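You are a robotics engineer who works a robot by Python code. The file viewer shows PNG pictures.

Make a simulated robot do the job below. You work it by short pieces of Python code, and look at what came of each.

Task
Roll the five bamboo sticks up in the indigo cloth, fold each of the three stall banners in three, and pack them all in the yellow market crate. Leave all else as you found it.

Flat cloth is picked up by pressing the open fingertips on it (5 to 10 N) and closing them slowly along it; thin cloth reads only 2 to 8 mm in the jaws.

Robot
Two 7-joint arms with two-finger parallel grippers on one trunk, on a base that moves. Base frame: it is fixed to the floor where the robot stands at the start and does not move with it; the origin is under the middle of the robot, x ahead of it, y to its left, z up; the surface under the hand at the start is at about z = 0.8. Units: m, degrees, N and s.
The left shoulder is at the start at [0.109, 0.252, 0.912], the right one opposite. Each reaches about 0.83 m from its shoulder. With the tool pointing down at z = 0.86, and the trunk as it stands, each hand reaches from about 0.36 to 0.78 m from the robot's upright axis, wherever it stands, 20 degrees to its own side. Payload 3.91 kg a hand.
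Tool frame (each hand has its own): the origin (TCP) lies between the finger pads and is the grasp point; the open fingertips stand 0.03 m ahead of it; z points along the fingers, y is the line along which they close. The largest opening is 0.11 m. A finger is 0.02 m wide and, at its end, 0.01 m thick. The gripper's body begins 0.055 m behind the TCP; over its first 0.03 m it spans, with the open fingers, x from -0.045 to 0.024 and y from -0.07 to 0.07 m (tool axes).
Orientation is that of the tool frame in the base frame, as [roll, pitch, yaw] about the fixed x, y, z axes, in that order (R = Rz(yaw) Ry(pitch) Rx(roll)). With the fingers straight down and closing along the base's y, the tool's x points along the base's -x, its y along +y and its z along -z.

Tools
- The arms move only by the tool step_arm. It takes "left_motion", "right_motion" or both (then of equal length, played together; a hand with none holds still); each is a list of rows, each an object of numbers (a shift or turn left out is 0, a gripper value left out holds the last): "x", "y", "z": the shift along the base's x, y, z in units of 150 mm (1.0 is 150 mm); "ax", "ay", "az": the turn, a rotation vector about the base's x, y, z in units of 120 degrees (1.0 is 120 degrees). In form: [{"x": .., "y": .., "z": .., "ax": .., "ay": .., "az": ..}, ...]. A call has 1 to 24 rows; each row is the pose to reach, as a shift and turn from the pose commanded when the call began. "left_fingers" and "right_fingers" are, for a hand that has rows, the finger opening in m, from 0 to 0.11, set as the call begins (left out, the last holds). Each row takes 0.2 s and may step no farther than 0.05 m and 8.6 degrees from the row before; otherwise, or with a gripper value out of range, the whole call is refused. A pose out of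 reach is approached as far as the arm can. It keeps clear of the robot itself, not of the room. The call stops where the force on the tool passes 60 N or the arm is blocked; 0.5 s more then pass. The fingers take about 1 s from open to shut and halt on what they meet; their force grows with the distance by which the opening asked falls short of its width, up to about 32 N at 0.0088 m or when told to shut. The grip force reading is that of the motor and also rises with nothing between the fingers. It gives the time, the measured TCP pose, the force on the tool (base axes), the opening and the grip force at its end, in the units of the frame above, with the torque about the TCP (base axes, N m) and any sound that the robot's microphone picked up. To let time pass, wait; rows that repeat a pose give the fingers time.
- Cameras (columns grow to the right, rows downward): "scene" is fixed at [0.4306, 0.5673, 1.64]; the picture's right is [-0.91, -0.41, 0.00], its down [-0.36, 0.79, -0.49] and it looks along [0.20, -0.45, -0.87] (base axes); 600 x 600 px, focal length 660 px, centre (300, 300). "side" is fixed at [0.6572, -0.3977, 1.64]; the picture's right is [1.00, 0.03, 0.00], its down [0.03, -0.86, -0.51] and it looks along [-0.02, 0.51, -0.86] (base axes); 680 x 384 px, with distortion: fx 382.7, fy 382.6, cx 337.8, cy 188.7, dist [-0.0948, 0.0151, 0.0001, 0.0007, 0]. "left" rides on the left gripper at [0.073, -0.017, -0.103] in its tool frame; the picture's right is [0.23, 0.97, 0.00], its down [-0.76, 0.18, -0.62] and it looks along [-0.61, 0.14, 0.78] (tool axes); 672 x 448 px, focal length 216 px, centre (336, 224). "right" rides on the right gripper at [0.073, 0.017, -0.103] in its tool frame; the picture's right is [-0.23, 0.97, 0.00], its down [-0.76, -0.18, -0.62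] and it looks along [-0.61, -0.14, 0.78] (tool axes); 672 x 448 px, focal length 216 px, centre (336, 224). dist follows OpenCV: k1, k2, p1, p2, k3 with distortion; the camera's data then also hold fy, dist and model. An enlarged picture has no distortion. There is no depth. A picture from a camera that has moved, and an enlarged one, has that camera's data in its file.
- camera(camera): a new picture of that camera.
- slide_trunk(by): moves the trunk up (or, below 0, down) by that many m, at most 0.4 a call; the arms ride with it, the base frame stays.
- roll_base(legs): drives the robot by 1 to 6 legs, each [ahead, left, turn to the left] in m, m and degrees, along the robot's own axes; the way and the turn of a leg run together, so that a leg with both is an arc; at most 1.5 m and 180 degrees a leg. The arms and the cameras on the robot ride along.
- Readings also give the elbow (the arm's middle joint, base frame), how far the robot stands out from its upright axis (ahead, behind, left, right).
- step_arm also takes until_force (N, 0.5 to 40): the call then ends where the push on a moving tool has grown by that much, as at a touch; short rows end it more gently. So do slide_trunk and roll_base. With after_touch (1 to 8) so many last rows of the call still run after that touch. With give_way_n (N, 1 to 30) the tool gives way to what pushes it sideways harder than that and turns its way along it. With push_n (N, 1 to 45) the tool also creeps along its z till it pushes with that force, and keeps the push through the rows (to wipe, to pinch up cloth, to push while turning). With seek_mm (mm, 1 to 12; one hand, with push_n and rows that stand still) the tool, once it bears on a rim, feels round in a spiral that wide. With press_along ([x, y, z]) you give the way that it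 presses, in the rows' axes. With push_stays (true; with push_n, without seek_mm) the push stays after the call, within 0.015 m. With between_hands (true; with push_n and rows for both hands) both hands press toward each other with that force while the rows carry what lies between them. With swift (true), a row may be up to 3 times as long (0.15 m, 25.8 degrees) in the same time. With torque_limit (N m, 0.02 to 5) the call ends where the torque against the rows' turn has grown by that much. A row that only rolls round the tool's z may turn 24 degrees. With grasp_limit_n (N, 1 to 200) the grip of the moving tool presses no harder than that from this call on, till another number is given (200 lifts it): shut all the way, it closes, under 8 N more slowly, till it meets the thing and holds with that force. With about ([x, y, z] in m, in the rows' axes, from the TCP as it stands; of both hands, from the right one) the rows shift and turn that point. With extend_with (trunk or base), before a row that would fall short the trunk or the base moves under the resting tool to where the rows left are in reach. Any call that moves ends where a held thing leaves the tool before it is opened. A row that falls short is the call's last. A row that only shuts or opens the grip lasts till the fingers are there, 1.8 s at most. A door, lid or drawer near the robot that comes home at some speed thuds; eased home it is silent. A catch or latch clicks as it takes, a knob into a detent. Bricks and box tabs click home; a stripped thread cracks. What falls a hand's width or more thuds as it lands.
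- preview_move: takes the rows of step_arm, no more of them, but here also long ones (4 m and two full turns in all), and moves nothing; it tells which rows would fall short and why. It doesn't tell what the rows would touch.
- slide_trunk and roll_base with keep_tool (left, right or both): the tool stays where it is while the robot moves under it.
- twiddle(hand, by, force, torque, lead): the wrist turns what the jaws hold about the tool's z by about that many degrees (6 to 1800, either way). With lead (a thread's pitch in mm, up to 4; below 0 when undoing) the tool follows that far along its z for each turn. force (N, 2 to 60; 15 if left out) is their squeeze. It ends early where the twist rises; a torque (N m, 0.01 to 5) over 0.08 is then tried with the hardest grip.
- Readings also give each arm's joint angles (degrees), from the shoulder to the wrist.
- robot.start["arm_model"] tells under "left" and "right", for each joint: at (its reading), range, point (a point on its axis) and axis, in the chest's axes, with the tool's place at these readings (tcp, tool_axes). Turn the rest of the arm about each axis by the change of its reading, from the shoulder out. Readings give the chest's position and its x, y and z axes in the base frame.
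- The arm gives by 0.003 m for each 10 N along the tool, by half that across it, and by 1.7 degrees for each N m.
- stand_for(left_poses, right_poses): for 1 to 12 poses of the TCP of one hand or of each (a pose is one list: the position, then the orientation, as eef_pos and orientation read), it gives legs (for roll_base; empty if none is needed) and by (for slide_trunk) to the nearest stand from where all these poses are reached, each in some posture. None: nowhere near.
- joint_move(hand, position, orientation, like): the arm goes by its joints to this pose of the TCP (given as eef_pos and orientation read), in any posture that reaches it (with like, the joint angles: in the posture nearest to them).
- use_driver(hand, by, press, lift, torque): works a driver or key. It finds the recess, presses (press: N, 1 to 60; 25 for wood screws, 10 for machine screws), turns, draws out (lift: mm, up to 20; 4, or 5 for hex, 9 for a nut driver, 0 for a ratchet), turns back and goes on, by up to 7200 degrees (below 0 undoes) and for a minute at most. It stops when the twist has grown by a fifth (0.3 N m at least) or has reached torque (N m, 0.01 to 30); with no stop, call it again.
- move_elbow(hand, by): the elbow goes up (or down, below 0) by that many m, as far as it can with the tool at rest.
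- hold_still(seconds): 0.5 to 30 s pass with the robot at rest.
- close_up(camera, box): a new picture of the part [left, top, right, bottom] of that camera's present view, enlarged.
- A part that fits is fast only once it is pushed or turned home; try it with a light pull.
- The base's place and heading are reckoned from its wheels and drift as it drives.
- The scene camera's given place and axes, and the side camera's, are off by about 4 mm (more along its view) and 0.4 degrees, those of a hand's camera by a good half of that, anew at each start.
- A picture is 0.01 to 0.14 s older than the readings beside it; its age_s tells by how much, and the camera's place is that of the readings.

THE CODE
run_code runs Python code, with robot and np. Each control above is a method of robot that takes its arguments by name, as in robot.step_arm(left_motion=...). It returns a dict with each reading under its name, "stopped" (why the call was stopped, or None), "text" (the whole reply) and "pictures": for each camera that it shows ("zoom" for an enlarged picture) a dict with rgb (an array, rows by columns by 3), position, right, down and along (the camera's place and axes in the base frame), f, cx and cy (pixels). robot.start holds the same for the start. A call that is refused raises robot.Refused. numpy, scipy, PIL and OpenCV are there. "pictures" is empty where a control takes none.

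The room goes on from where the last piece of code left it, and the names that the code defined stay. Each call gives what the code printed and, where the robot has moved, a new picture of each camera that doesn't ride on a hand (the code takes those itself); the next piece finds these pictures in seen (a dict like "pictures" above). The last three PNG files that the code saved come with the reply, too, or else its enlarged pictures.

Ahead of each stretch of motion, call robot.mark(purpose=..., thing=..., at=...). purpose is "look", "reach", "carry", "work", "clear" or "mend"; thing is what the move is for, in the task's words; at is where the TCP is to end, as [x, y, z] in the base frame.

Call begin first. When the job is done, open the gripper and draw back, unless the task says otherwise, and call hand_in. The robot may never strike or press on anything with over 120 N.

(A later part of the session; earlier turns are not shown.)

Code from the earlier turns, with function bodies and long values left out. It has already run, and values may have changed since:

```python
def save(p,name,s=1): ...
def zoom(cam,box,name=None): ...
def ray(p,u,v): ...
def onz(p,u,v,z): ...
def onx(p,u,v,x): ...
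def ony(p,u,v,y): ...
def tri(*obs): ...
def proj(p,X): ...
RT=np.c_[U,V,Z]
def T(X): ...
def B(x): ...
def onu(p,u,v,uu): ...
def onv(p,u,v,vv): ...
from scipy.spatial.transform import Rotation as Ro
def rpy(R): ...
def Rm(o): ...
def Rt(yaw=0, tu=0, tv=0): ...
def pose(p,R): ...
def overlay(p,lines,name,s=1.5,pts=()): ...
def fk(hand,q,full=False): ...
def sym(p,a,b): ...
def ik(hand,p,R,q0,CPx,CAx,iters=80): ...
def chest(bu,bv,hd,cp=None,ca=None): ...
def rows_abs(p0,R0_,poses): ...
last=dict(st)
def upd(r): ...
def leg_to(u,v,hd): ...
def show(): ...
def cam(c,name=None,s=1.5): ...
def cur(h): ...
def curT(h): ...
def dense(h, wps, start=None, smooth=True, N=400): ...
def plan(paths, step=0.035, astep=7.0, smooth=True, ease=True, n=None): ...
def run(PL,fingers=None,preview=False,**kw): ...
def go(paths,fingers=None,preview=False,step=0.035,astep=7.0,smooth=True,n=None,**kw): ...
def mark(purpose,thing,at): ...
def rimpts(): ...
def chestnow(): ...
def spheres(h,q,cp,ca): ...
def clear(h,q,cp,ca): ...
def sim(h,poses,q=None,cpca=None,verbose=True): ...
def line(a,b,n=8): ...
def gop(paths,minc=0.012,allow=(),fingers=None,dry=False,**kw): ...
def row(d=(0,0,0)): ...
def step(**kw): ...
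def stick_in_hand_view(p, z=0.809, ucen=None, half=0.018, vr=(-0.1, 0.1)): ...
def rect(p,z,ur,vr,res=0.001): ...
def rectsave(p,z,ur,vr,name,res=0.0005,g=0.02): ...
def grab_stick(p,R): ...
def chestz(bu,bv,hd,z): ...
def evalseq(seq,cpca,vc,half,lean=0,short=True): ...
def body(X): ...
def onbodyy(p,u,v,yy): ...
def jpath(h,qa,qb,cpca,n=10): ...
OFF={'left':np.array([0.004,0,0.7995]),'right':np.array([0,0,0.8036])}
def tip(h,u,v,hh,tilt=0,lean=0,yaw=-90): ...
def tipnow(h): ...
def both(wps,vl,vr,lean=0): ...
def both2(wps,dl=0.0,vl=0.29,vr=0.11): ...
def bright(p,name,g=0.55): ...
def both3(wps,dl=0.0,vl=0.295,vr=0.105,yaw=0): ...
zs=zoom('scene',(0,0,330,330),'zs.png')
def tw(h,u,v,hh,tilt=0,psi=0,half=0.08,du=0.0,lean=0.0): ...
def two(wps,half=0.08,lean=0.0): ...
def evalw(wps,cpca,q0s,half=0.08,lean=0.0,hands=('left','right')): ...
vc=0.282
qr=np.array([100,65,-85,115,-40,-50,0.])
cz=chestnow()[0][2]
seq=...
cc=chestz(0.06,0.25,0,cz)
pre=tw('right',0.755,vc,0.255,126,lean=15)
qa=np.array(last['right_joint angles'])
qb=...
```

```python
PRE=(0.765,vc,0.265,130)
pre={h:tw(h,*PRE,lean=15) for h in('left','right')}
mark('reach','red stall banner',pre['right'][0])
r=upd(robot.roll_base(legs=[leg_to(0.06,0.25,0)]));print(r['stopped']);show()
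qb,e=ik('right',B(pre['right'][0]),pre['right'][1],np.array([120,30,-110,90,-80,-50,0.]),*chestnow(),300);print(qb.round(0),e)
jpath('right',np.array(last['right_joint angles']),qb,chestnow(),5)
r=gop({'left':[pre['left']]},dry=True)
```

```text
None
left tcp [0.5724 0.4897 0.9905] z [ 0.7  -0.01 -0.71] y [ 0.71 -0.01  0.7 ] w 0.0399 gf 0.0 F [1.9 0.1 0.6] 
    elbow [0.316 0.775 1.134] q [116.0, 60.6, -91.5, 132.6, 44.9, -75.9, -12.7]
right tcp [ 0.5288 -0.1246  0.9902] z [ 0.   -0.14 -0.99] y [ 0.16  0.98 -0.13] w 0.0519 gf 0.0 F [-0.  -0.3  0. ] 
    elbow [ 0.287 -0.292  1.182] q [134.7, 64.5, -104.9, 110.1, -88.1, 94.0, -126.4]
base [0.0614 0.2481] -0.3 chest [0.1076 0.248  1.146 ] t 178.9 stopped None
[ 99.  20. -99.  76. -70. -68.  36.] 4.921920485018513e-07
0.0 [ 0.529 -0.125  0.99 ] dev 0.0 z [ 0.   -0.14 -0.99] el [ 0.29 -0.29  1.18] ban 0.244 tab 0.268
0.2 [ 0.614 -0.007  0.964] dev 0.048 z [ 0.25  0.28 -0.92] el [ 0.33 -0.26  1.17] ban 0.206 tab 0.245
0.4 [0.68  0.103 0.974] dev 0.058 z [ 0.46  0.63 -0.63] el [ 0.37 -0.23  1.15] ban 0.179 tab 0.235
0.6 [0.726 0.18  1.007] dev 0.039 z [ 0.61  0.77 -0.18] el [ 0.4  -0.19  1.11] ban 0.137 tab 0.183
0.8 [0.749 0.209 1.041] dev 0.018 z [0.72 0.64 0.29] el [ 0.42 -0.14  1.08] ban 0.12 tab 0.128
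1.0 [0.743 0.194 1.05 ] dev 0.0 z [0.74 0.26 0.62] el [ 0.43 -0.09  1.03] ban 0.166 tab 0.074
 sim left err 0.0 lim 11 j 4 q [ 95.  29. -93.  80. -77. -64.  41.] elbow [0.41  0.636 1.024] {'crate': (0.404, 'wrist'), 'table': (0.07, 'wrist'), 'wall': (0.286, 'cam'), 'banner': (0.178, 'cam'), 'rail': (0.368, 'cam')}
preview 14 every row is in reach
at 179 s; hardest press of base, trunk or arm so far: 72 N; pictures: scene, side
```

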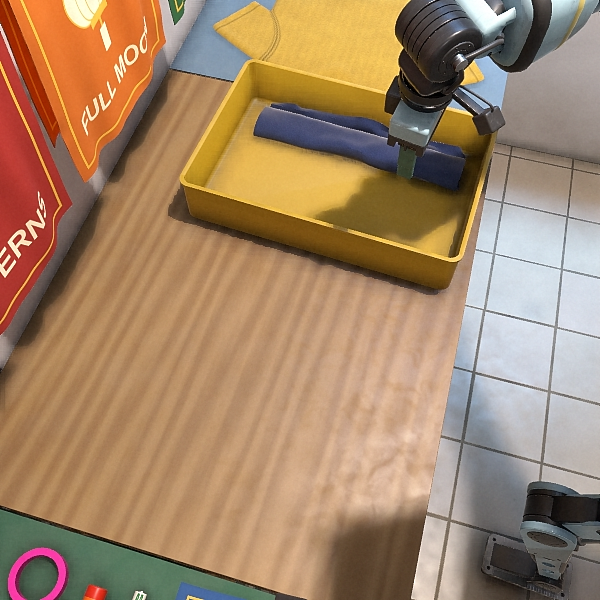

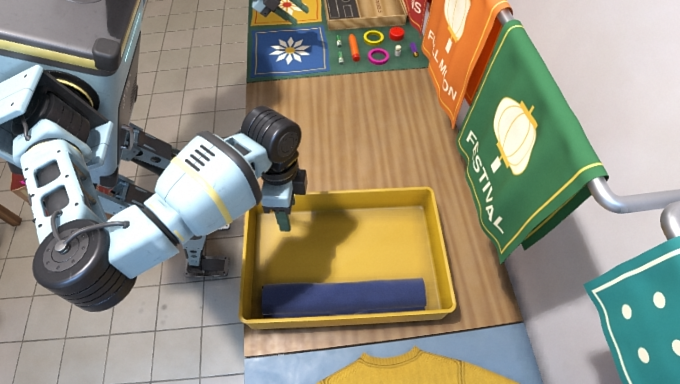

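```python
def rpy(R): return [float(x) for x in Ro.from_matrix(R).as_euler('xyz',degrees=True)]
r=upd(robot.joint_move(hand='right',position=[float(x) for x in B(pre['right'][0])],orientation=rpy(pre['right'][1]),like=[float(x) for x in qb]));print(r['stopped'])
mark('reach','red stall banner',pre['left'][0])
r=gop({'left':[pre['left']]},fingers={'left':0.052})
show()
pl=cam('left','left.png');pr=cam('right','right.png')
```

```text
Traceback (most recent call last):
  File "code101", line 2, in <module>
    r=upd(robot.joint_move(hand='right',position=[float(x) for x in B(pre['right'][0])],orientation=rpy(pre['right'][1]),like=[float(x) for x in qb]));print(r['stopped'])
          ~~~~~~~~~~~~~~~~^^^^^^^^^^^^^^^^^^^^^^^^^^^^^^^^^^^^^^^^^^^^^^^^^^^^^^^^^^^^^^^^^^^^^^^^^^^^^^^^^^^^^^^^^^^^^^^^^^^^^^^^^^^^^^^^^^^^^^^^^^^
Refused: it found no way there; nothing moved
at 179 s; hardest press of base, trunk or arm so far: 72 N; pictures: scene, side
```

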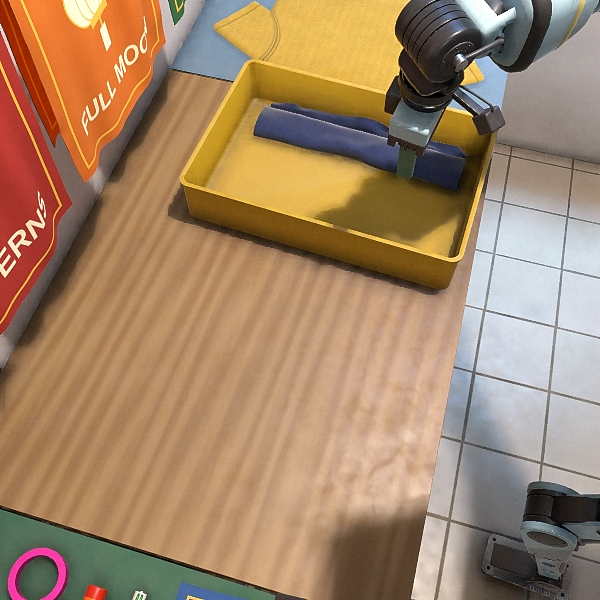

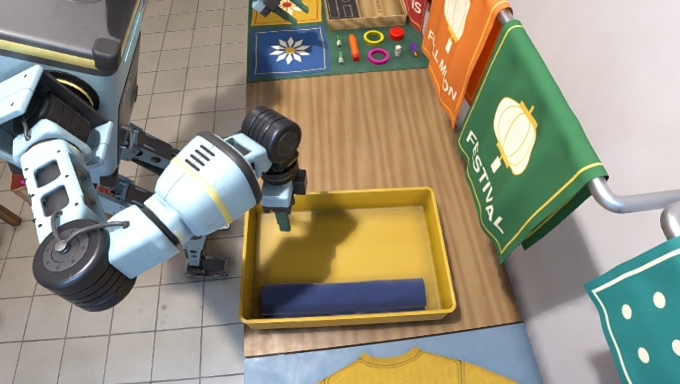

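```python
def jposes(h,qa,qb,n,cpca=None):
    cp,ca=chestnow() if cpca is None else cpca
    out=[]
    for t in np.linspace(0,1,n+1)[1:]:
        p,R,_,_=fk(h,qa+(qb-qa)*t);out.append((T(ca@p+cp),ca@R))
    return out
qa=np.array(last['right_joint angles'])
JP=jposes('right',qa,qb,12)
JP[-1]=pre['right']
LP=[(T(p),R) for p,R in line(curT('left') if False else (T(cur('left')[0]),cur('left')[1]),pre['left'],12)]
PL=plan({'right':JP,'left':LP},astep=7.8,step=0.04)
print(len(PL['right']))
q=qa.copy()
for p,R in PL['right']:
    q,e=ik('right',p,R,q,*chestnow(),60);print(q.round(0),round(e,4),clear('right',q,*chestnow())[0]['crate'])
r=run(PL,preview=True)
```

```text
32
[ 134.   63. -104.  109.  -88.   91. -123.] 0.0 (0.188, 'cam')
[ 132.   62. -103.  108.  -87.   85. -117.] 0.0 (0.179, 'cam')
[ 130.   60. -102.  107.  -87.   79. -111.] 0.0 (0.173, 'cam')
[ 128.   59. -102.  105.  -86.   74. -105.] 0.0 (0.171, 'cam')
[ 126.   57. -101.  104.  -86.   69.  -99.] 0.0 (0.172, 'cam')
[ 125.   56. -100.  103.  -85.   64.  -94.] 0.0 (0.176, 'cam')
[123.  54. -99. 102. -85.  58. -88.] 0.0 (0.183, 'cam')
[121.  53. -98. 101. -85.  53. -83.] 0.0 (0.189, 'wrist')
[119.  52. -97. 100. -85.  49. -78.] 0.0 (0.182, 'wrist')
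[118.  50. -96.  99. -85.  44. -72.] 0.0 (0.174, 'wrist')
[116.  49. -95.  97. -85.  39. -67.] 0.0 (0.166, 'wrist')
[114.  47. -94.  96. -85.  34. -61.] 0.0 (0.159, 'wrist')
[113.  46. -93.  95. -85.  29. -56.] 0.0 (0.152, 'wrist')
[111.  45. -92.  94. -85.  25. -51.] 0.0 (0.145, 'fore')
[110.  43. -92.  93. -86.  20. -44.] 0.0001 (0.137, 'fore')
[108.  42. -91.  92. -86.  15. -39.] 0.0001 (0.129, 'fore')
[107.  40. -90.  91. -87.  10. -33.] 0.0002 (0.122, 'fore')
[107.  39. -92.  90. -93.   4. -21.] 0.0002 (0.116, 'fore')
[ 100.   37.  -83.   89. -100.    4.  -13.] 0.0001 (0.105, 'fore')
[  93.   35.  -73.   88. -106.    5.   -8.] 0.0001 (0.082, 'elbow')
[  87.   32.  -66.   87. -109.    5.   -4.] 0.0001 (0.058, 'elbow')
[  84.   29.  -61.   86. -109.    3.   -2.] 0.0001 (0.04, 'elbow')
[  80.   26.  -56.   85. -109.    2.   -1.] 0.0001 (0.024, 'elbow')
[  78.   24.  -54.   84. -107.   -2.    1.] 0.0 (0.017, 'elbow')
[  78.   23.  -55.   83. -105.   -7.    4.] 0.0 (0.013, 'elbow')
[  76.   21.  -54.   82. -104.  -12.    7.] 0.0 (0.008, 'elbow')
[  76.   20.  -55.   81. -104.  -17.   12.] 0.0 (0.006, 'elbow')
[  75.   19.  -55.   80. -104.  -22.   17.] 0.0 (0.002, 'fore')
[  75.   17.  -55.   79. -104.  -27.   22.] 0.0 (-0.004, 'fore')
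[  74.   16.  -55.   77. -104.  -33.   28.] 0.0 (-0.01, 'fore')
[  73.   14.  -54.   77. -105.  -37.   32.] 0.0 (-0.015, 'fore')
[  72.   14.  -54.   76. -105.  -40.   34.] 0.0002 (-0.016, 'fore')
preview 32 right hand would fall short: row 21 (row 21: joint 5 at its end (1 is at the shoulder); short by 0.003 m and 263.0 degrees; another posture of the arm reaches the last pose; with extend_with the robot looks for a place from which the rows are in reach)
at 179 s; hardest press of base, trunk or arm so far: 72 N; pictures: scene, side
```

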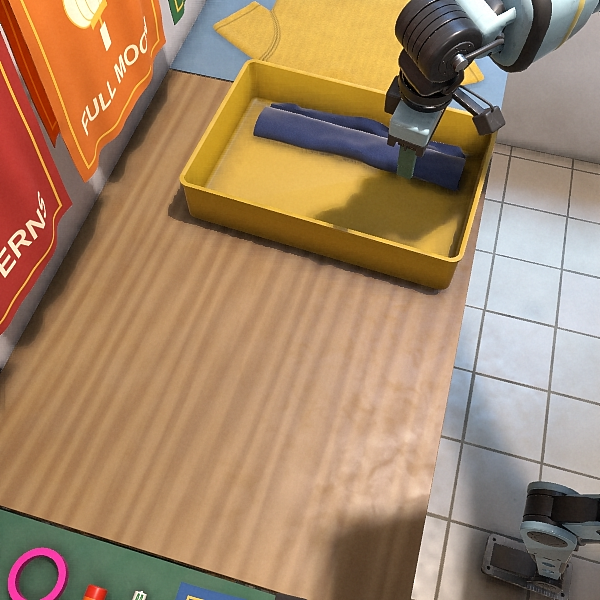

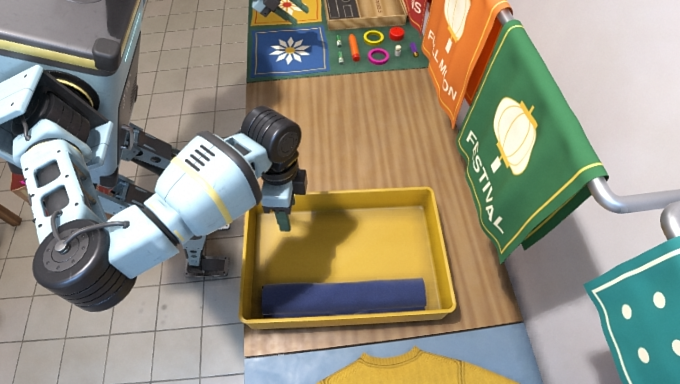

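```python
print(np.abs(Rm(rpy(pre['right'][1]))-pre['right'][1]).max())
mid=tw('right',0.72,0.25,0.30,112,lean=22)
qm,e=ik('right',B(mid[0]),mid[1],np.array([120,35,-100,95,-50,-45,0.]),*chestnow(),300);print(qm.round(0),e)
jpath('right',qa,qm,chestnow(),6)
print(robot.stand_for(right_poses=[[float(x) for x in B(pre['right'][0])]+rpy(pre['right'][1])])['text'])
print(robot.stand_for(right_poses=[[float(x) for x in B(mid[0])]+rpy(mid[1])])['text'])
```

```text
2.220446049250313e-16
[105.  38. -95. 107. -45. -54.  19.] 8.542507122212655e-06
0.0 [ 0.529 -0.125  0.99 ] dev 0.0 z [ 0.   -0.14 -0.99] el [ 0.29 -0.29  1.18] ban 0.244 tab 0.268
0.2 [ 0.566 -0.021  0.974] dev 0.052 z [ 0.15  0.25 -0.96] el [ 0.31 -0.28  1.17] ban 0.234 tab 0.257
0.3 [0.593 0.076 0.987] dev 0.079 z [ 0.26  0.6  -0.75] el [ 0.33 -0.26  1.16] ban 0.228 tab 0.272
0.5 [0.618 0.148 1.022] dev 0.081 z [ 0.37  0.82 -0.43] el [ 0.36 -0.25  1.14] ban 0.225 tab 0.247
0.7 [0.644 0.186 1.063] dev 0.064 z [ 0.52  0.85 -0.08] el [ 0.37 -0.23  1.13] ban 0.194 tab 0.22
0.8 [0.672 0.187 1.091] dev 0.036 z [0.7  0.69 0.2 ] el [ 0.39 -0.21  1.1 ] ban 0.171 tab 0.194
1.0 [0.694 0.159 1.093] dev 0.0 z [0.86 0.37 0.35] el [ 0.4  -0.19  1.08] ban 0.181 tab 0.169
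legs: []
by: -0.1
legs: []
by: 0.0
at 179 s; hardest press of base, trunk or arm so far: 72 N; pictures: scene, side
```

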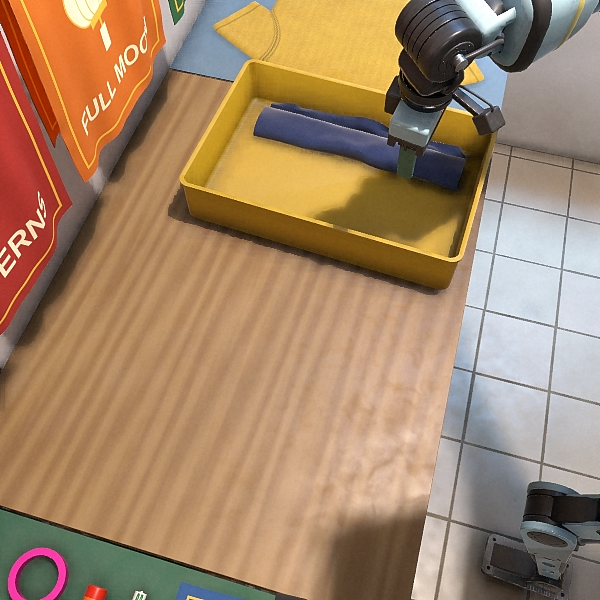

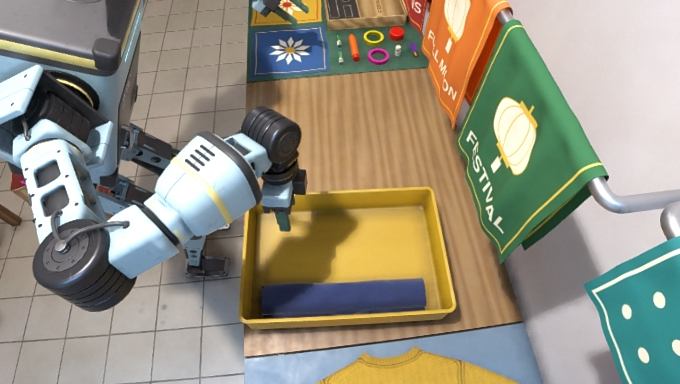

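```python
def sf(h,P):
    return robot.stand_for(**{h+'_poses':[[float(x) for x in B(P[0])]+rpy(P[1])]})['text'].replace('\n',' ')
for w in[(0.765,vc,0.265,130),(0.765,vc,0.28,120),(0.79,vc,0.29,125),(0.838,vc,0.341,135),(0.838,vc,0.341,125),(0.838,vc,0.341,115)]:
    for lean in(0,15,25):
        P=tw('right',*w,lean=lean);q,e=ik('right',B(P[0]),P[1],qm,*chestnow(),300)
        print(w,lean,'R',sf('right',P),q.round(0),'| L',sf('left',tw('left',*w,lean=lean)))
```

```text
(0.765, 0.282, 0.265, 130) 0 R legs: [] by: -0.1 [ 94.  12. -91.  71. -66. -78.  29.] | L legs: [] by: -0.1
(0.765, 0.282, 0.265, 130) 15 R legs: [] by: -0.1 [ 96.  20. -94.  76. -74. -65.  35.] | L legs: [] by: -0.1
(0.765, 0.282, 0.265, 130) 25 R legs: [] by: -0.1 [ 98.  25. -95.  77. -81. -57.  42.] | L legs: [] by: -0.1
(0.765, 0.282, 0.28, 120) 0 R legs: [] by: -0.1 [ 98.  16. -91.  83. -52. -76.  19.] | L legs: [] by: 0.0
(0.765, 0.282, 0.28, 120) 15 R legs: [] by: 0.0 [100.  24. -93.  87. -58. -60.  25.] | L legs: [] by: 0.0
(0.765, 0.282, 0.28, 120) 25 R legs: [] by: 0.0 [101.  29. -94.  87. -65. -50.  33.] | L legs: [] by: 0.0
(0.79, 0.282, 0.29, 125) 0 R legs: [] by: -0.1 [ 98.  12. -90.  72. -58. -73.  26.] | L legs: [] by: -0.1
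(0.79, 0.282, 0.29, 125) 15 R legs: [] by: -0.1 [100.  20. -93.  77. -65. -59.  33.] | L legs: [] by: -0.1
(0.79, 0.282, 0.29, 125) 25 R legs: [] by: -0.1 [101.  25. -94.  77. -74. -50.  42.] | L legs: [] by: -0.1
(0.838, 0.282, 0.341, 135) 0 R legs: [[0.075, 0.0, 0.0]] by: -0.1 [102.   2. -89.  46. -69. -68.  42.] | L legs: [[0.075, -0.075, 0.0]] by: 0.0
(0.838, 0.282, 0.341, 135) 15 R legs: [[0.075, 0.075, 0.0]] by: 0.0 [103.  11. -92.  53. -79. -58.  50.] | L legs: [[0.075, -0.075, 0.0]] by: 0.0
(0.838, 0.282, 0.341, 135) 25 R legs: [[0.075, 0.0, 0.0]] by: -0.1 [105.  15. -94.  54. -89. -52.  59.] | L legs: [[0.075, 0.0, 0.0]] by: -0.1
(0.838, 0.282, 0.341, 125) 0 R legs: [[0.075, 0.0, 0.0]] by: 0.0 [104.   8. -89.  60. -55. -65.  29.] | L legs: [[0.075, 0.0, 0.0]] by: 0.0
(0.838, 0.282, 0.341, 125) 15 R legs: [[0.075, 0.0, 0.0]] by: 0.0 [105.  16. -91.  65. -64. -52.  38.] | L legs: [[0.075, 0.0, 0.0]] by: 0.0
(0.838, 0.282, 0.341, 125) 25 R legs: [[0.075, 0.0, 0.0]] by: 0.0 [107.  20. -92.  65. -76. -43.  49.] | L legs: [[0.075, 0.0, 0.0]] by: 0.0
(0.838, 0.282, 0.341, 115) 0 R legs: [[0.075, 0.0, 0.0]] by: 0.0 [106.  12. -89.  70. -40. -63.  19.] | L legs: [[0.075, 0.0, 0.0]] by: 0.0
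(0.838, 0.282, 0.341, 115) 15 R legs: [[0.075, 0.0, 0.0]] by: 0.0 [108.  19. -91.  74. -47. -48.  27.] | L legs: [] by: -0.1
(0.838, 0.282, 0.341, 115) 25 R legs: [[0.075, 0.0, 0.0]] by: 0.0 [109.  23. -91.  73. -58. -36.  37.] | L legs: [[0.075, 0.0, 0.0]] by: 0.0
at 179 s; hardest press of base, trunk or arm so far: 72 N; pictures: scene, side
```

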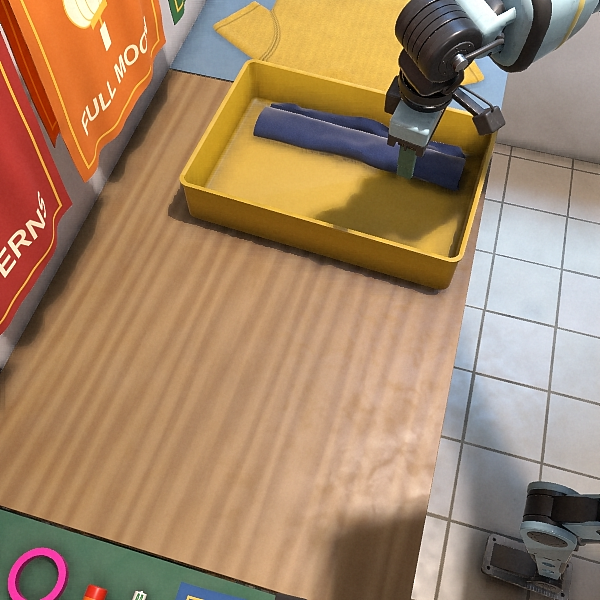

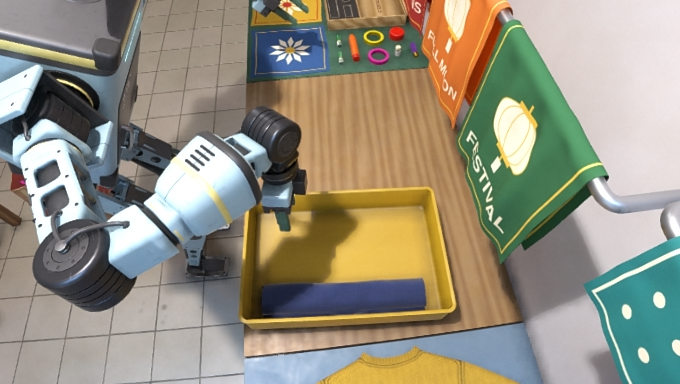

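```python
mark('reach','red stall banner',mid[0])
try:
    r=upd(robot.joint_move(hand='right',position=[float(x) for x in B(mid[0])],orientation=rpy(mid[1]),like=[float(x) for x in qm]));print(r['stopped'])
except Exception as e: print(e)
show()
```

```text
it found no way there; nothing moved
left tcp [0.5724 0.4897 0.9905] z [ 0.7  -0.01 -0.71] y [ 0.71 -0.01  0.7 ] w 0.0399 gf 0.0 F [1.9 0.1 0.6] 
    elbow [0.316 0.775 1.134] q [116.0, 60.6, -91.5, 132.6, 44.9, -75.9, -12.7]
right tcp [ 0.5288 -0.1246  0.9902] z [ 0.   -0.14 -0.99] y [ 0.16  0.98 -0.13] w 0.0519 gf 0.0 F [-0.  -0.3  0. ] 
    elbow [ 0.287 -0.292  1.182] q [134.7, 64.5, -104.9, 110.1, -88.1, 94.0, -126.4]
base [0.0614 0.2481] -0.3 chest [0.1076 0.248  1.146 ] t 178.9 stopped None
at 179 s; hardest press of base, trunk or arm so far: 72 N; pictures: scene, side
```

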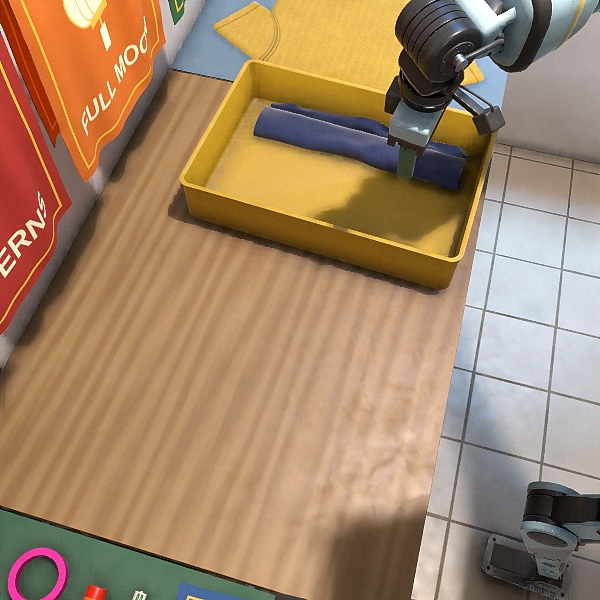

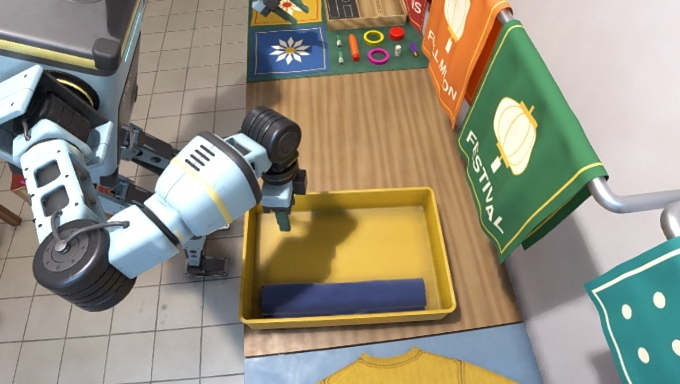

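```python
qi=np.array([128,48,-100,108,-68,42,-25.])
JP=jposes('right',qa,qi,8)
for p,R in JP: print(p.round(3),(RT.T@R)[:,2].round(2),(RT.T@R)[:,0].round(2))
lm=tw('left',*PRE,lean=15)
LP=[(T(p),R) for p,R in line((T(cur('left')[0]),cur('left')[1]),lm,8)]
r=gop({'right':JP,'left':LP},dry=True,astep=7.8,step=0.04)
```

```text
[ 0.542 -0.091  0.988] [ 0.05 -0.03 -1.  ] [-0.94  0.34 -0.06]
[ 0.553 -0.056  0.987] [ 0.09  0.08 -0.99] [-0.86  0.52 -0.04]
[ 0.563 -0.021  0.989] [ 0.12  0.19 -0.97] [-0.74  0.67  0.04]
[0.571 0.014 0.993] [ 0.15  0.3  -0.94] [-0.6   0.78  0.16]
[0.577 0.049 0.999] [ 0.17  0.41 -0.9 ] [-0.44  0.84  0.3 ]
[0.582 0.083 1.008] [ 0.18  0.51 -0.84] [-0.26  0.85  0.46]
[0.585 0.115 1.018] [ 0.2   0.61 -0.77] [-0.06  0.79  0.61]
[0.588 0.146 1.031] [ 0.21  0.69 -0.69] [0.14 0.68 0.72]
 sim right err 0.0 lim 23 j 6 q [124.  48. -95. 108. -71.  45. -23.] elbow [ 0.366 -0.233  1.164] {'crate': (0.189, 'cam'), 'table': (0.266, 'cam'), 'wall': (0.385, 'cam'), 'banner': (0.212, 'cam'), 'rail': (0.286, 'cam')}
 sim left err 0.0 lim 11 j 4 q [ 96.  29. -94.  80. -77. -64.  41.] elbow [0.41  0.636 1.025] {'crate': (0.404, 'wrist'), 'table': (0.07, 'wrist'), 'wall': (0.286, 'cam'), 'banner': (0.178, 'cam'), 'rail': (0.368, 'cam')}
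preview 16 every row is in reach
at 179 s; hardest press of base, trunk or arm so far: 72 N; pictures: scene, side
```

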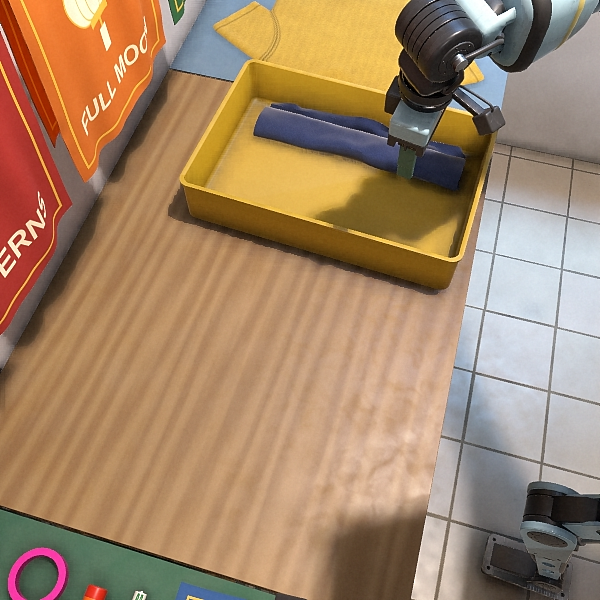

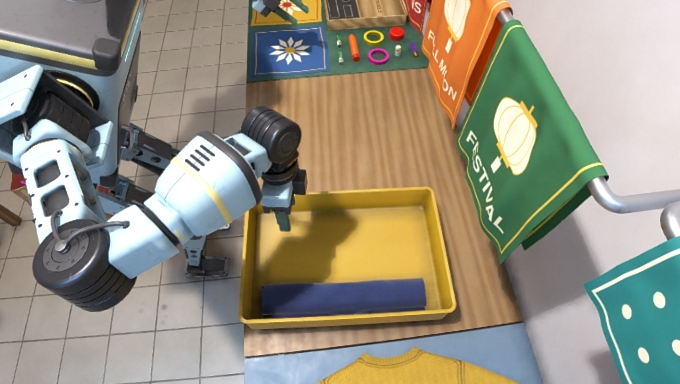

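```python
mark('reach','red stall banner',mid[0])
r=gop({'right':JP},astep=7.8,step=0.04)
show()
qa=np.array(last['right_joint angles'])
qm,e=ik('right',B(mid[0]),mid[1],np.array([120,40,-100,100,-50,-45,0.]),*chestnow(),300);print(qm.round(0),e)
jpath('right',qa,qm,chestnow(),5)
try:
    r=upd(robot.joint_move(hand='right',position=[float(x) for x in B(mid[0])],orientation=rpy(mid[1]),like=[float(x) for x in qm]));print(r['stopped'])
except Exception as e: print(e)
show()
```

```text
sim right err 0.0 lim 23 j 6 q [124.  48. -95. 108. -71.  45. -23.] elbow [ 0.366 -0.233  1.164] {'crate': (0.189, 'cam'), 'table': (0.266, 'cam'), 'wall': (0.385, 'cam'), 'banner': (0.212, 'cam'), 'rail': (0.286, 'cam')}
preview 16 every row is in reach
right joints allow a turn about the tool's z of: [250.0, -150.0]
hardest press of base, trunk or arm so far: 72 N
stops so far: 1
left tcp [0.5719 0.4899 0.9906] z [ 0.7  -0.01 -0.71] y [ 0.71 -0.01  0.7 ] w 0.0399 gf 0.0 F [1.7 0.2 0.4] 
    elbow [0.316 0.775 1.134] q [115.9, 60.6, -91.6, 132.6, 44.8, -75.9, -12.7]
right tcp [0.5882 0.1471 1.0316] z [ 0.2   0.69 -0.69] y [ 0.97 -0.25  0.04] w 0.0519 gf 0.2 F [-0.2  0.  -0.2] 
    elbow [ 0.367 -0.233  1.162] q [122.7, 48.2, -93.3, 107.7, -71.7, 45.8, -23.0]
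base [0.0612 0.2482] -0.3 chest [0.1068 0.2484 1.1466] t 182.4 stopped None
[105.  38. -95. 107. -45. -54.  20.] 8.053571926863569e-06
0.0 [0.588 0.147 1.031] dev 0.0 z [ 0.21  0.69 -0.7 ] el [ 0.37 -0.23  1.16] ban 0.212 tab 0.293
0.2 [0.604 0.193 1.052] dev 0.045 z [ 0.28  0.85 -0.44] el [ 0.38 -0.22  1.15] ban 0.194 tab 0.276
0.4 [0.625 0.216 1.077] dev 0.067 z [ 0.4   0.9  -0.16] el [ 0.38 -0.21  1.13] ban 0.177 tab 0.25
0.6 [0.65  0.216 1.097] dev 0.066 z [0.55 0.83 0.09] el [ 0.39 -0.21  1.12] ban 0.166 tab 0.223
0.8 [0.676 0.196 1.103] dev 0.042 z [0.72 0.64 0.26] el [ 0.39 -0.2   1.1 ] ban 0.164 tab 0.196
1.0 [0.694 0.159 1.093] dev 0.0 z [0.86 0.37 0.35] el [ 0.4  -0.19  1.08] ban 0.181 tab 0.169
it found no way there; nothing moved
left tcp [0.5719 0.4899 0.9906] z [ 0.7  -0.01 -0.71] y [ 0.71 -0.01  0.7 ] w 0.0399 gf 0.0 F [1.7 0.2 0.4] 
    elbow [0.316 0.775 1.134] q [115.9, 60.6, -91.6, 132.6, 44.8, -75.9, -12.7]
right tcp [0.5882 0.1471 1.0316] z [ 0.2   0.69 -0.69] y [ 0.97 -0.25  0.04] w 0.0519 gf 0.2 F [-0.2  0.  -0.2] 
    elbow [ 0.367 -0.233  1.162] q [122.7, 48.2, -93.3, 107.7, -71.7, 45.8, -23.0]
base [0.0612 0.2482] -0.3 chest [0.1068 0.2484 1.1466] t 182.4 stopped None
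at 182 s; hardest press of base, trunk or arm so far: 72 N; pictures: scene, side
```

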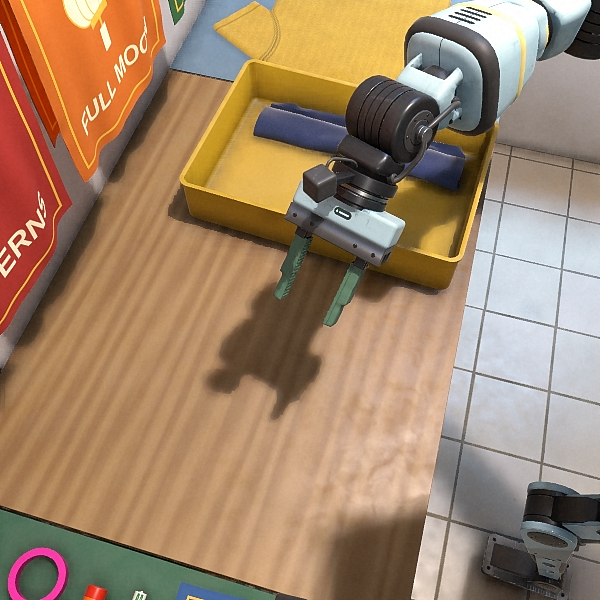

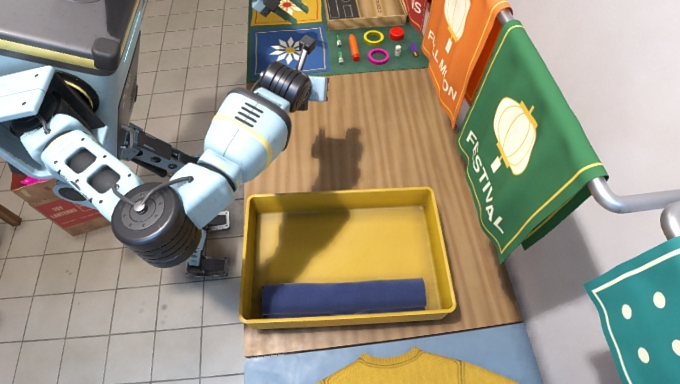

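```python
qj=qa.copy();qj[5]=-35
JP=jposes('right',qa,qj,10)
for p,R in JP[1::2]: print(p.round(3),(RT.T@R)[:,2].round(2))
PR=plan({'right':JP+[mid,pre['right']]},astep=7.5,step=0.04)
q=qa.copy()
for p,R in PR['right']:
    q,e=ik('right',p,R,q,*chestnow(),60);c=clear('right',q,*chestnow());print(q.round(0),round(e,4),c[0]['crate'],c[1].round(2))
r=run(PR,preview=True)
r=run(plan({'right':JP},astep=7.5),preview=True)
```

```text
[0.614 0.17  1.072] [ 0.34  0.81 -0.48]
[0.634 0.18  1.12 ] [ 0.45  0.86 -0.23]
[0.648 0.178 1.171] [0.52 0.85 0.04]
[0.654 0.163 1.222] [0.55 0.77 0.31]
[0.652 0.137 1.268] [0.54 0.63 0.55]
[122.  48. -92. 108. -72.  42. -23.] 0.0 (0.215, 'elbow') [ 0.37 -0.23  1.16]
[121.  48. -91. 108. -73.  35. -22.] 0.0 (0.21, 'elbow') [ 0.37 -0.23  1.15]
[119.  48. -89. 108. -75.  29. -21.] 0.0 (0.205, 'elbow') [ 0.37 -0.23  1.15]
[118.  48. -88. 108. -76.  22. -20.] 0.0 (0.202, 'elbow') [ 0.37 -0.23  1.15]
[117.  48. -86. 108. -78.  15. -19.] 0.0001 (0.199, 'elbow') [ 0.37 -0.23  1.14]
[118.  48. -87. 108. -82.   7. -15.] 0.0001 (0.2, 'elbow') [ 0.37 -0.23  1.14]
[126.  48. -97. 108. -78.  -5. -15.] 0.0001 (0.225, 'fore') [ 0.37 -0.23  1.17]
[127.  48. -99. 108. -74. -14. -19.] 0.0001 (0.226, 'fore') [ 0.37 -0.23  1.18]
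[126.  48. -98. 108. -72. -21. -21.] 0.0 (0.225, 'fore') [ 0.37 -0.23  1.17]
[125.  48. -96. 108. -72. -27. -22.] 0.0 (0.224, 'fore') [ 0.37 -0.23  1.17]
[123.  49. -94. 108. -72. -33. -23.] 0.0 (0.221, 'elbow') [ 0.36 -0.23  1.16]
[122.  48. -93. 109. -67. -36. -22.] 0.0 (0.215, 'elbow') [ 0.37 -0.23  1.16]
[120.  48. -92. 110. -63. -38. -21.] 0.0 (0.208, 'elbow') [ 0.37 -0.23  1.15]
[118.  47. -91. 111. -59. -41. -19.] 0.0 (0.2, 'elbow') [ 0.37 -0.23  1.14]
[116.  46. -91. 112. -56. -43. -16.] 0.0 (0.19, 'elbow') [ 0.38 -0.22  1.13]
[113.  45. -90. 112. -54. -45. -13.] 0.0 (0.177, 'fore') [ 0.38 -0.22  1.12]
[111.  44. -90. 112. -53. -47.  -9.] 0.0 (0.161, 'fore') [ 0.38 -0.22  1.11]
[108.  43. -89. 111. -51. -49.  -4.] 0.0 (0.146, 'fore') [ 0.38 -0.21  1.1 ]
[105.  42. -88. 111. -50. -50.   0.] 0.0 (0.131, 'fore') [ 0.39 -0.2   1.08]
[102.  41. -88. 109. -49. -50.   5.] 0.0 (0.118, 'fore') [ 0.39 -0.2   1.07]
[100.  39. -87. 108. -48. -50.  10.] 0.0 (0.106, 'fore') [ 0.39 -0.19  1.06]
[ 98.  38. -86. 106. -47. -50.  15.] 0.0 (0.095, 'fore') [ 0.39 -0.18  1.05]
[ 93.  32. -85.  97. -61. -53.  21.] 0.0001 (0.065, 'fore') [ 0.4  -0.16  1.02]
[ 91.  24. -85.  84. -74. -57.  30.] 0.0001 (0.045, 'fore') [ 0.41 -0.11  1.  ]
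[ 91.  20. -86.  76. -79. -60.  34.] 0.0 (0.039, 'fore') [ 0.42 -0.09  1.  ]
preview 25 every row is in reach
preview 12 every row is in reach
at 182 s; hardest press of base, trunk or arm so far: 72 N; pictures: scene, side
```

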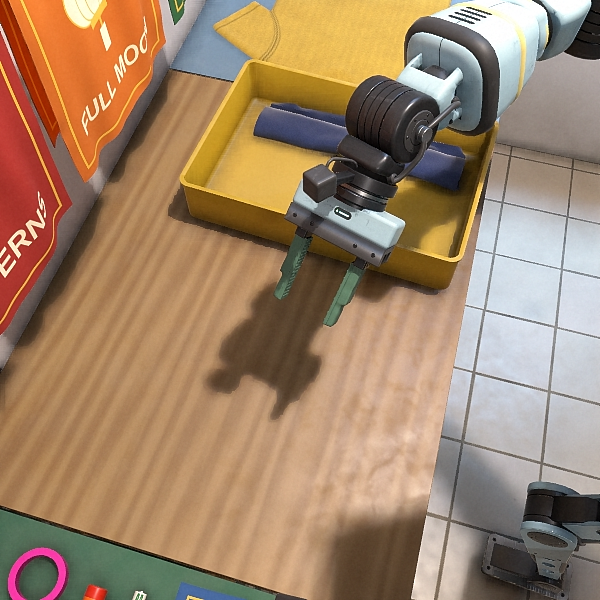

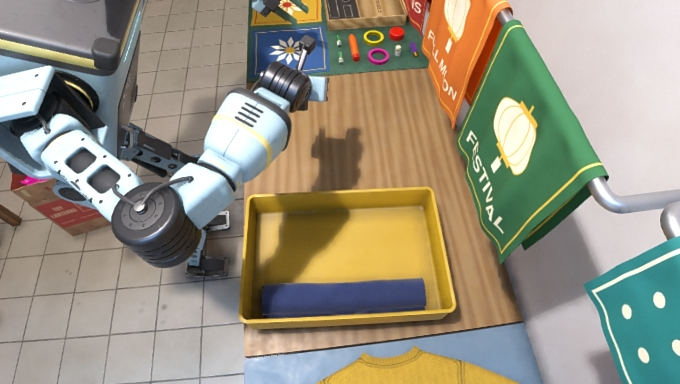

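```python
qj=qa.copy();qj[5]=-22
JP=jposes('right',qa,qj,9)
r=gop({'right':JP},astep=7.5)
show()
PRE=(0.775,vc,0.29,126)
P=two([(0.72,vc-0.01,0.31,112),PRE],lean=15)
P['left'][0]=tw('left',0.68,vc+0.05,0.24,88,lean=8)
r=gop(P,dry=True)
```

```text
sim right err 0.0002 lim 36 j 4 q [125.  48. -97. 108. -72. -24. -22.] elbow [ 0.366 -0.232  1.171] {'crate': (0.199, 'elbow'), 'table': (0.274, 'elbow'), 'wall': (0.378, 'cam'), 'banner': (0.205, 'cam'), 'rail': (0.245, 'cam')}
preview 10 every row is in reach
right joints allow a turn about the tool's z of: [360.0, -170.0]
hardest press of base, trunk or arm so far: 72 N
stops so far: 1
left tcp [0.572  0.4899 0.9904] z [ 0.7  -0.01 -0.71] y [ 0.71 -0.01  0.7 ] w 0.0399 gf 0.1 F [1.5 0.1 0.4] 
    elbow [0.316 0.775 1.133] q [116.0, 60.6, -91.5, 132.6, 44.9, -75.9, -12.7]
right tcp [0.6545 0.1579 1.2311] z [0.55 0.75 0.36] y [ 0.77 -0.63  0.13] w 0.0519 gf 0.1 F [-0.1  0.   0.1] 
    elbow [ 0.366 -0.232  1.173] q [126.3, 48.1, -97.9, 107.7, -72.4, -24.5, -20.8]
base [0.0612 0.2482] -0.3 chest [0.1073 0.2481 1.1457] t 184.9 stopped None
 sim left err 0.0 lim 8 j 4 q [ 99.  31. -93.  84. -69. -59.  37.] elbow [0.412 0.645 1.043] {'crate': (0.41, 'wrist'), 'table': (0.107, 'wrist'), 'wall': (0.282, 'cam'), 'banner': (0.156, 'cam'), 'rail': (0.339, 'cam')}
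 sim right err 0.0 lim 34 j 4 q [ 95.  22. -87.  80. -69. -57.  29.] elbow [ 0.423 -0.1    1.021] {'crate': (0.065, 'fore'), 'table': (0.111, 'wrist'), 'wall': (0.286, 'cam'), 'banner': (0.144, 'cam'), 'rail': (0.251, 'cam')}
preview 19 every row is in reach
at 185 s; hardest press of base, trunk or arm so far: 72 N; pictures: scene, side
```

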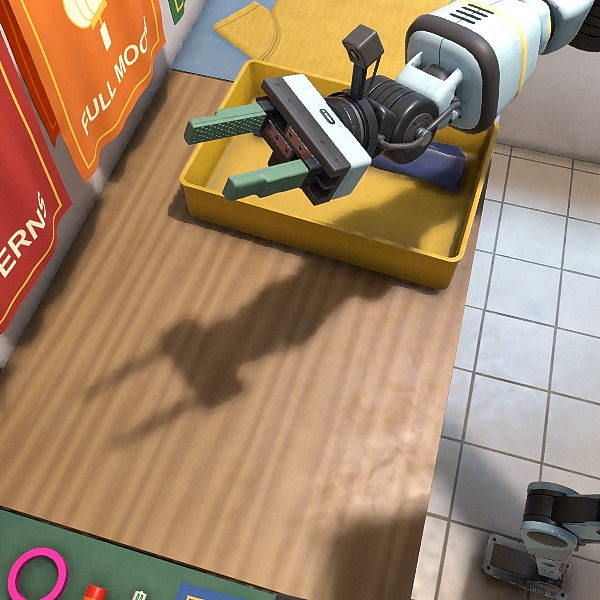

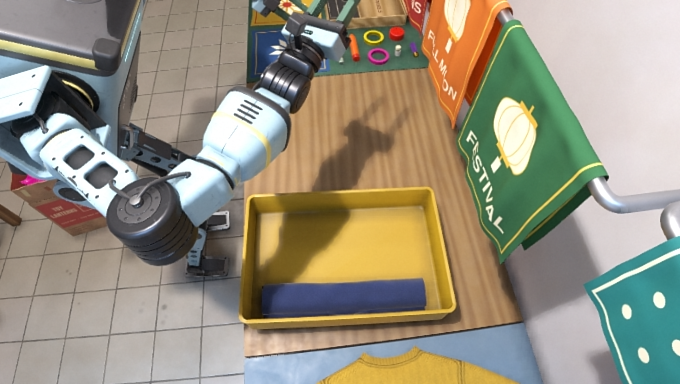

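```python
mark('reach','red stall banner',P['right'][-1][0])
r=gop(P,fingers={'left':0.052},astep=7.6)
show()
pl=cam('left','left.png');pr=cam('right','right.png')
```

```text
sim left err 0.0 lim 8 j 4 q [ 99.  31. -93.  84. -69. -59.  37.] elbow [0.412 0.645 1.043] {'crate': (0.41, 'wrist'), 'table': (0.107, 'wrist'), 'wall': (0.282, 'cam'), 'banner': (0.156, 'cam'), 'rail': (0.339, 'cam')}
 sim right err 0.0 lim 34 j 4 q [ 95.  22. -87.  80. -69. -57.  29.] elbow [ 0.423 -0.1    1.021] {'crate': (0.065, 'fore'), 'table': (0.111, 'wrist'), 'wall': (0.286, 'cam'), 'banner': (0.144, 'cam'), 'rail': (0.251, 'cam')}
preview 18 every row is in reach
left joints allow a turn about the tool's z of: [230.0, -140.0]
right joints allow a turn about the tool's z of: [140.0, -230.0]
hardest press of base, trunk or arm so far: 72 N
stops so far: 1
left tcp [0.7556 0.3695 1.0723] z [ 0.78 -0.26  0.57] y [-0.59  0.    0.81] w 0.0519 gf 0.1 F [ 3.1 -0.   2. ] 
    elbow [0.412 0.644 1.043] q [98.6, 30.7, -92.6, 83.0, -70.0, -59.1, 37.6]
right tcp [0.7515 0.1947 1.077 ] z [0.78 0.26 0.57] y [ 0.59  0.   -0.81] w 0.0519 gf 0.0 F [-0.  -0.2 -0.1] 
    elbow [ 0.422 -0.099  1.021] q [94.9, 21.7, -86.3, 80.2, -69.4, -56.9, 29.2]
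base [0.0612 0.2482] -0.3 chest [0.1067 0.2484 1.1467] t 188.9 stopped None
at 189 s; hardest press of base, trunk or arm so far: 72 N; pictures: scene, side, left.png, right.png
```

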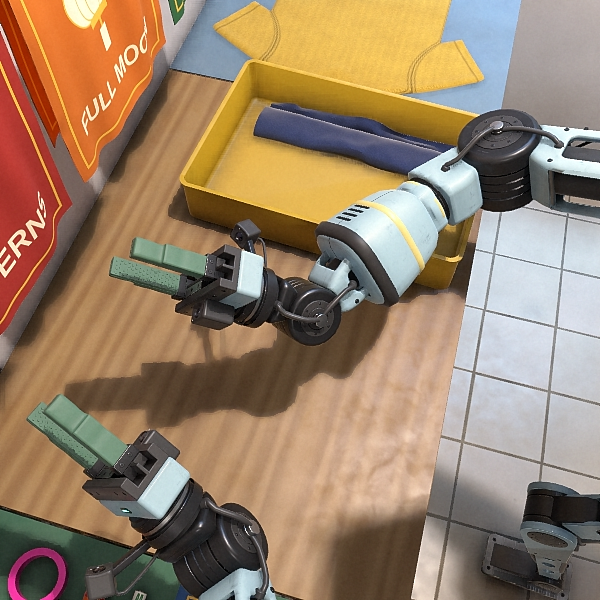

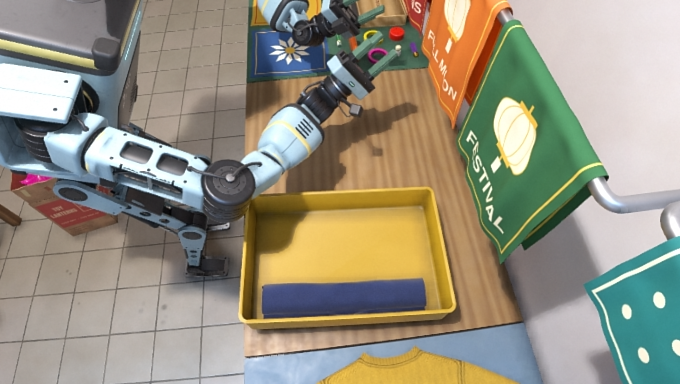

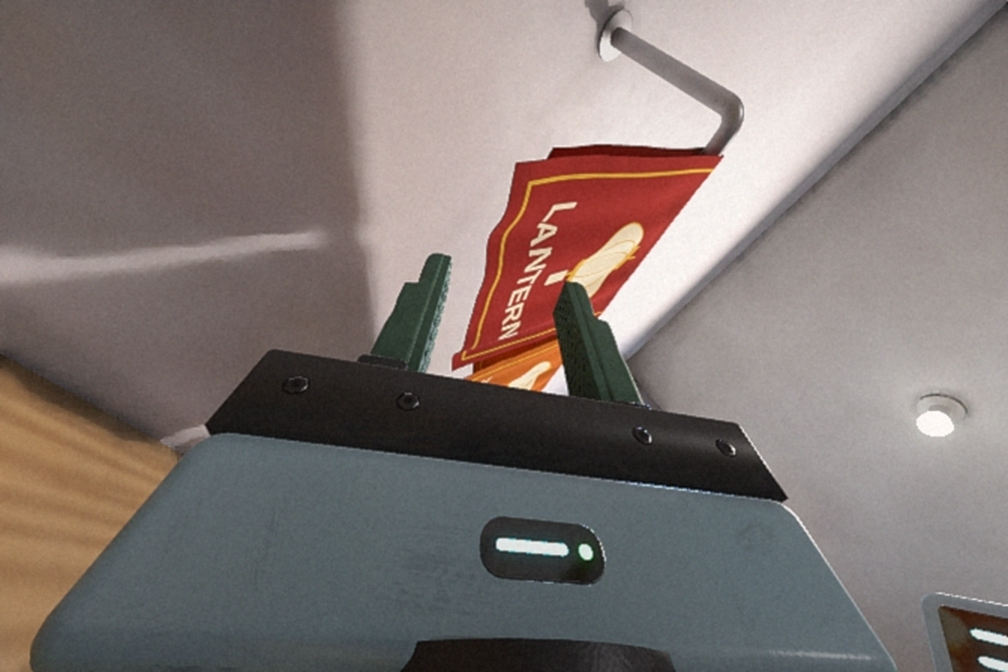

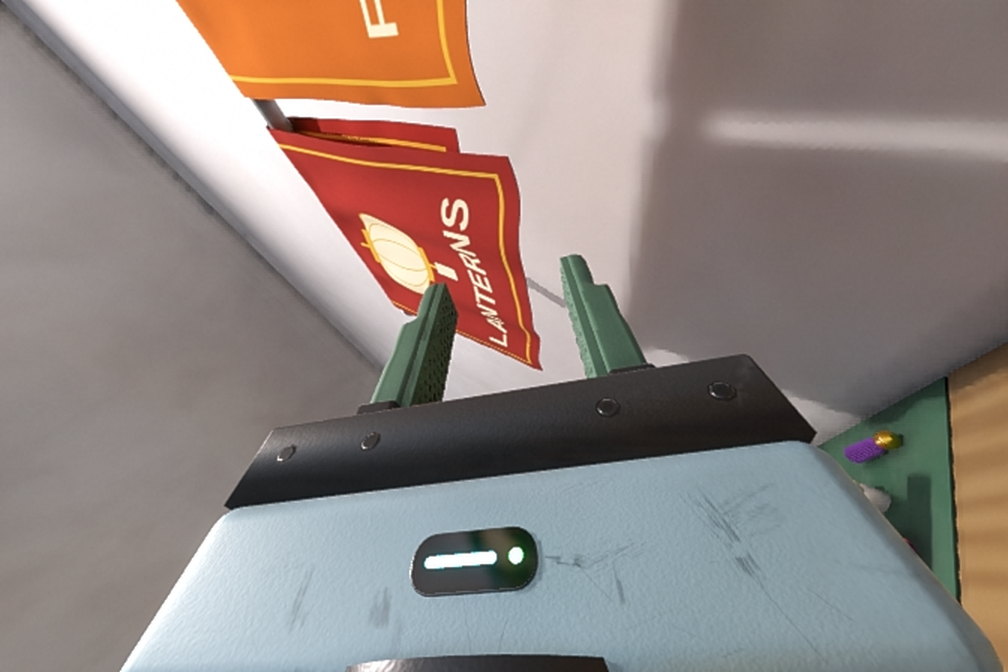

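```python
s=1.5
def t3(*o):
    X,e=tri(*o);return T(X).round(4),e
print('R corner',t3((pl,453/s,370/s),(pr,508/s,156/s)),t3((zs,132,371),(pr,508/s,156/s)),t3((zs,132,371),(pl,453/s,370/s)))
print('L corner',t3((pl,516/s,163/s),(pr,541/s,370/s)))
print('orange L',t3((zs,156,331),(pr,485/s,105/s)))
print('top L',T(onv(pl,723/s,156/s,0.392)),'top R',T(onv(pr,267/s,127/s,0.172)))
print('back R',T(onv(pr,456/s,128/s,0.172)),'back L',T(onv(pl,553/s,148/s,0.392)))
zl=zoom('left',(270,80,420,270),'zl.png'); zr=zoom('right',(260,60,410,260),'zr.png')
```

```text
R corner (array([0.8324, 0.174 , 1.1156]), [0.0044, 0.0044]) (array([0.8332, 0.1758, 1.1219]), [0.0003, 0.0003]) (array([0.8377, 0.1701, 1.1137]), [0.0007, 0.0007])
L corner (array([0.8265, 0.3894, 1.1252]), [0.0051, 0.0051])
orange L (array([0.8297, 0.1507, 1.1265]), [0.0009, 0.0009])
top L [0.8102 0.392  1.2942] top R [0.8426 0.172  1.3854]
back R [0.8511 0.172  1.169 ] back L [0.8364 0.392  1.1502]
at 189 s; hardest press of base, trunk or arm so far: 72 N; pictures: zl.png, zr.png
```

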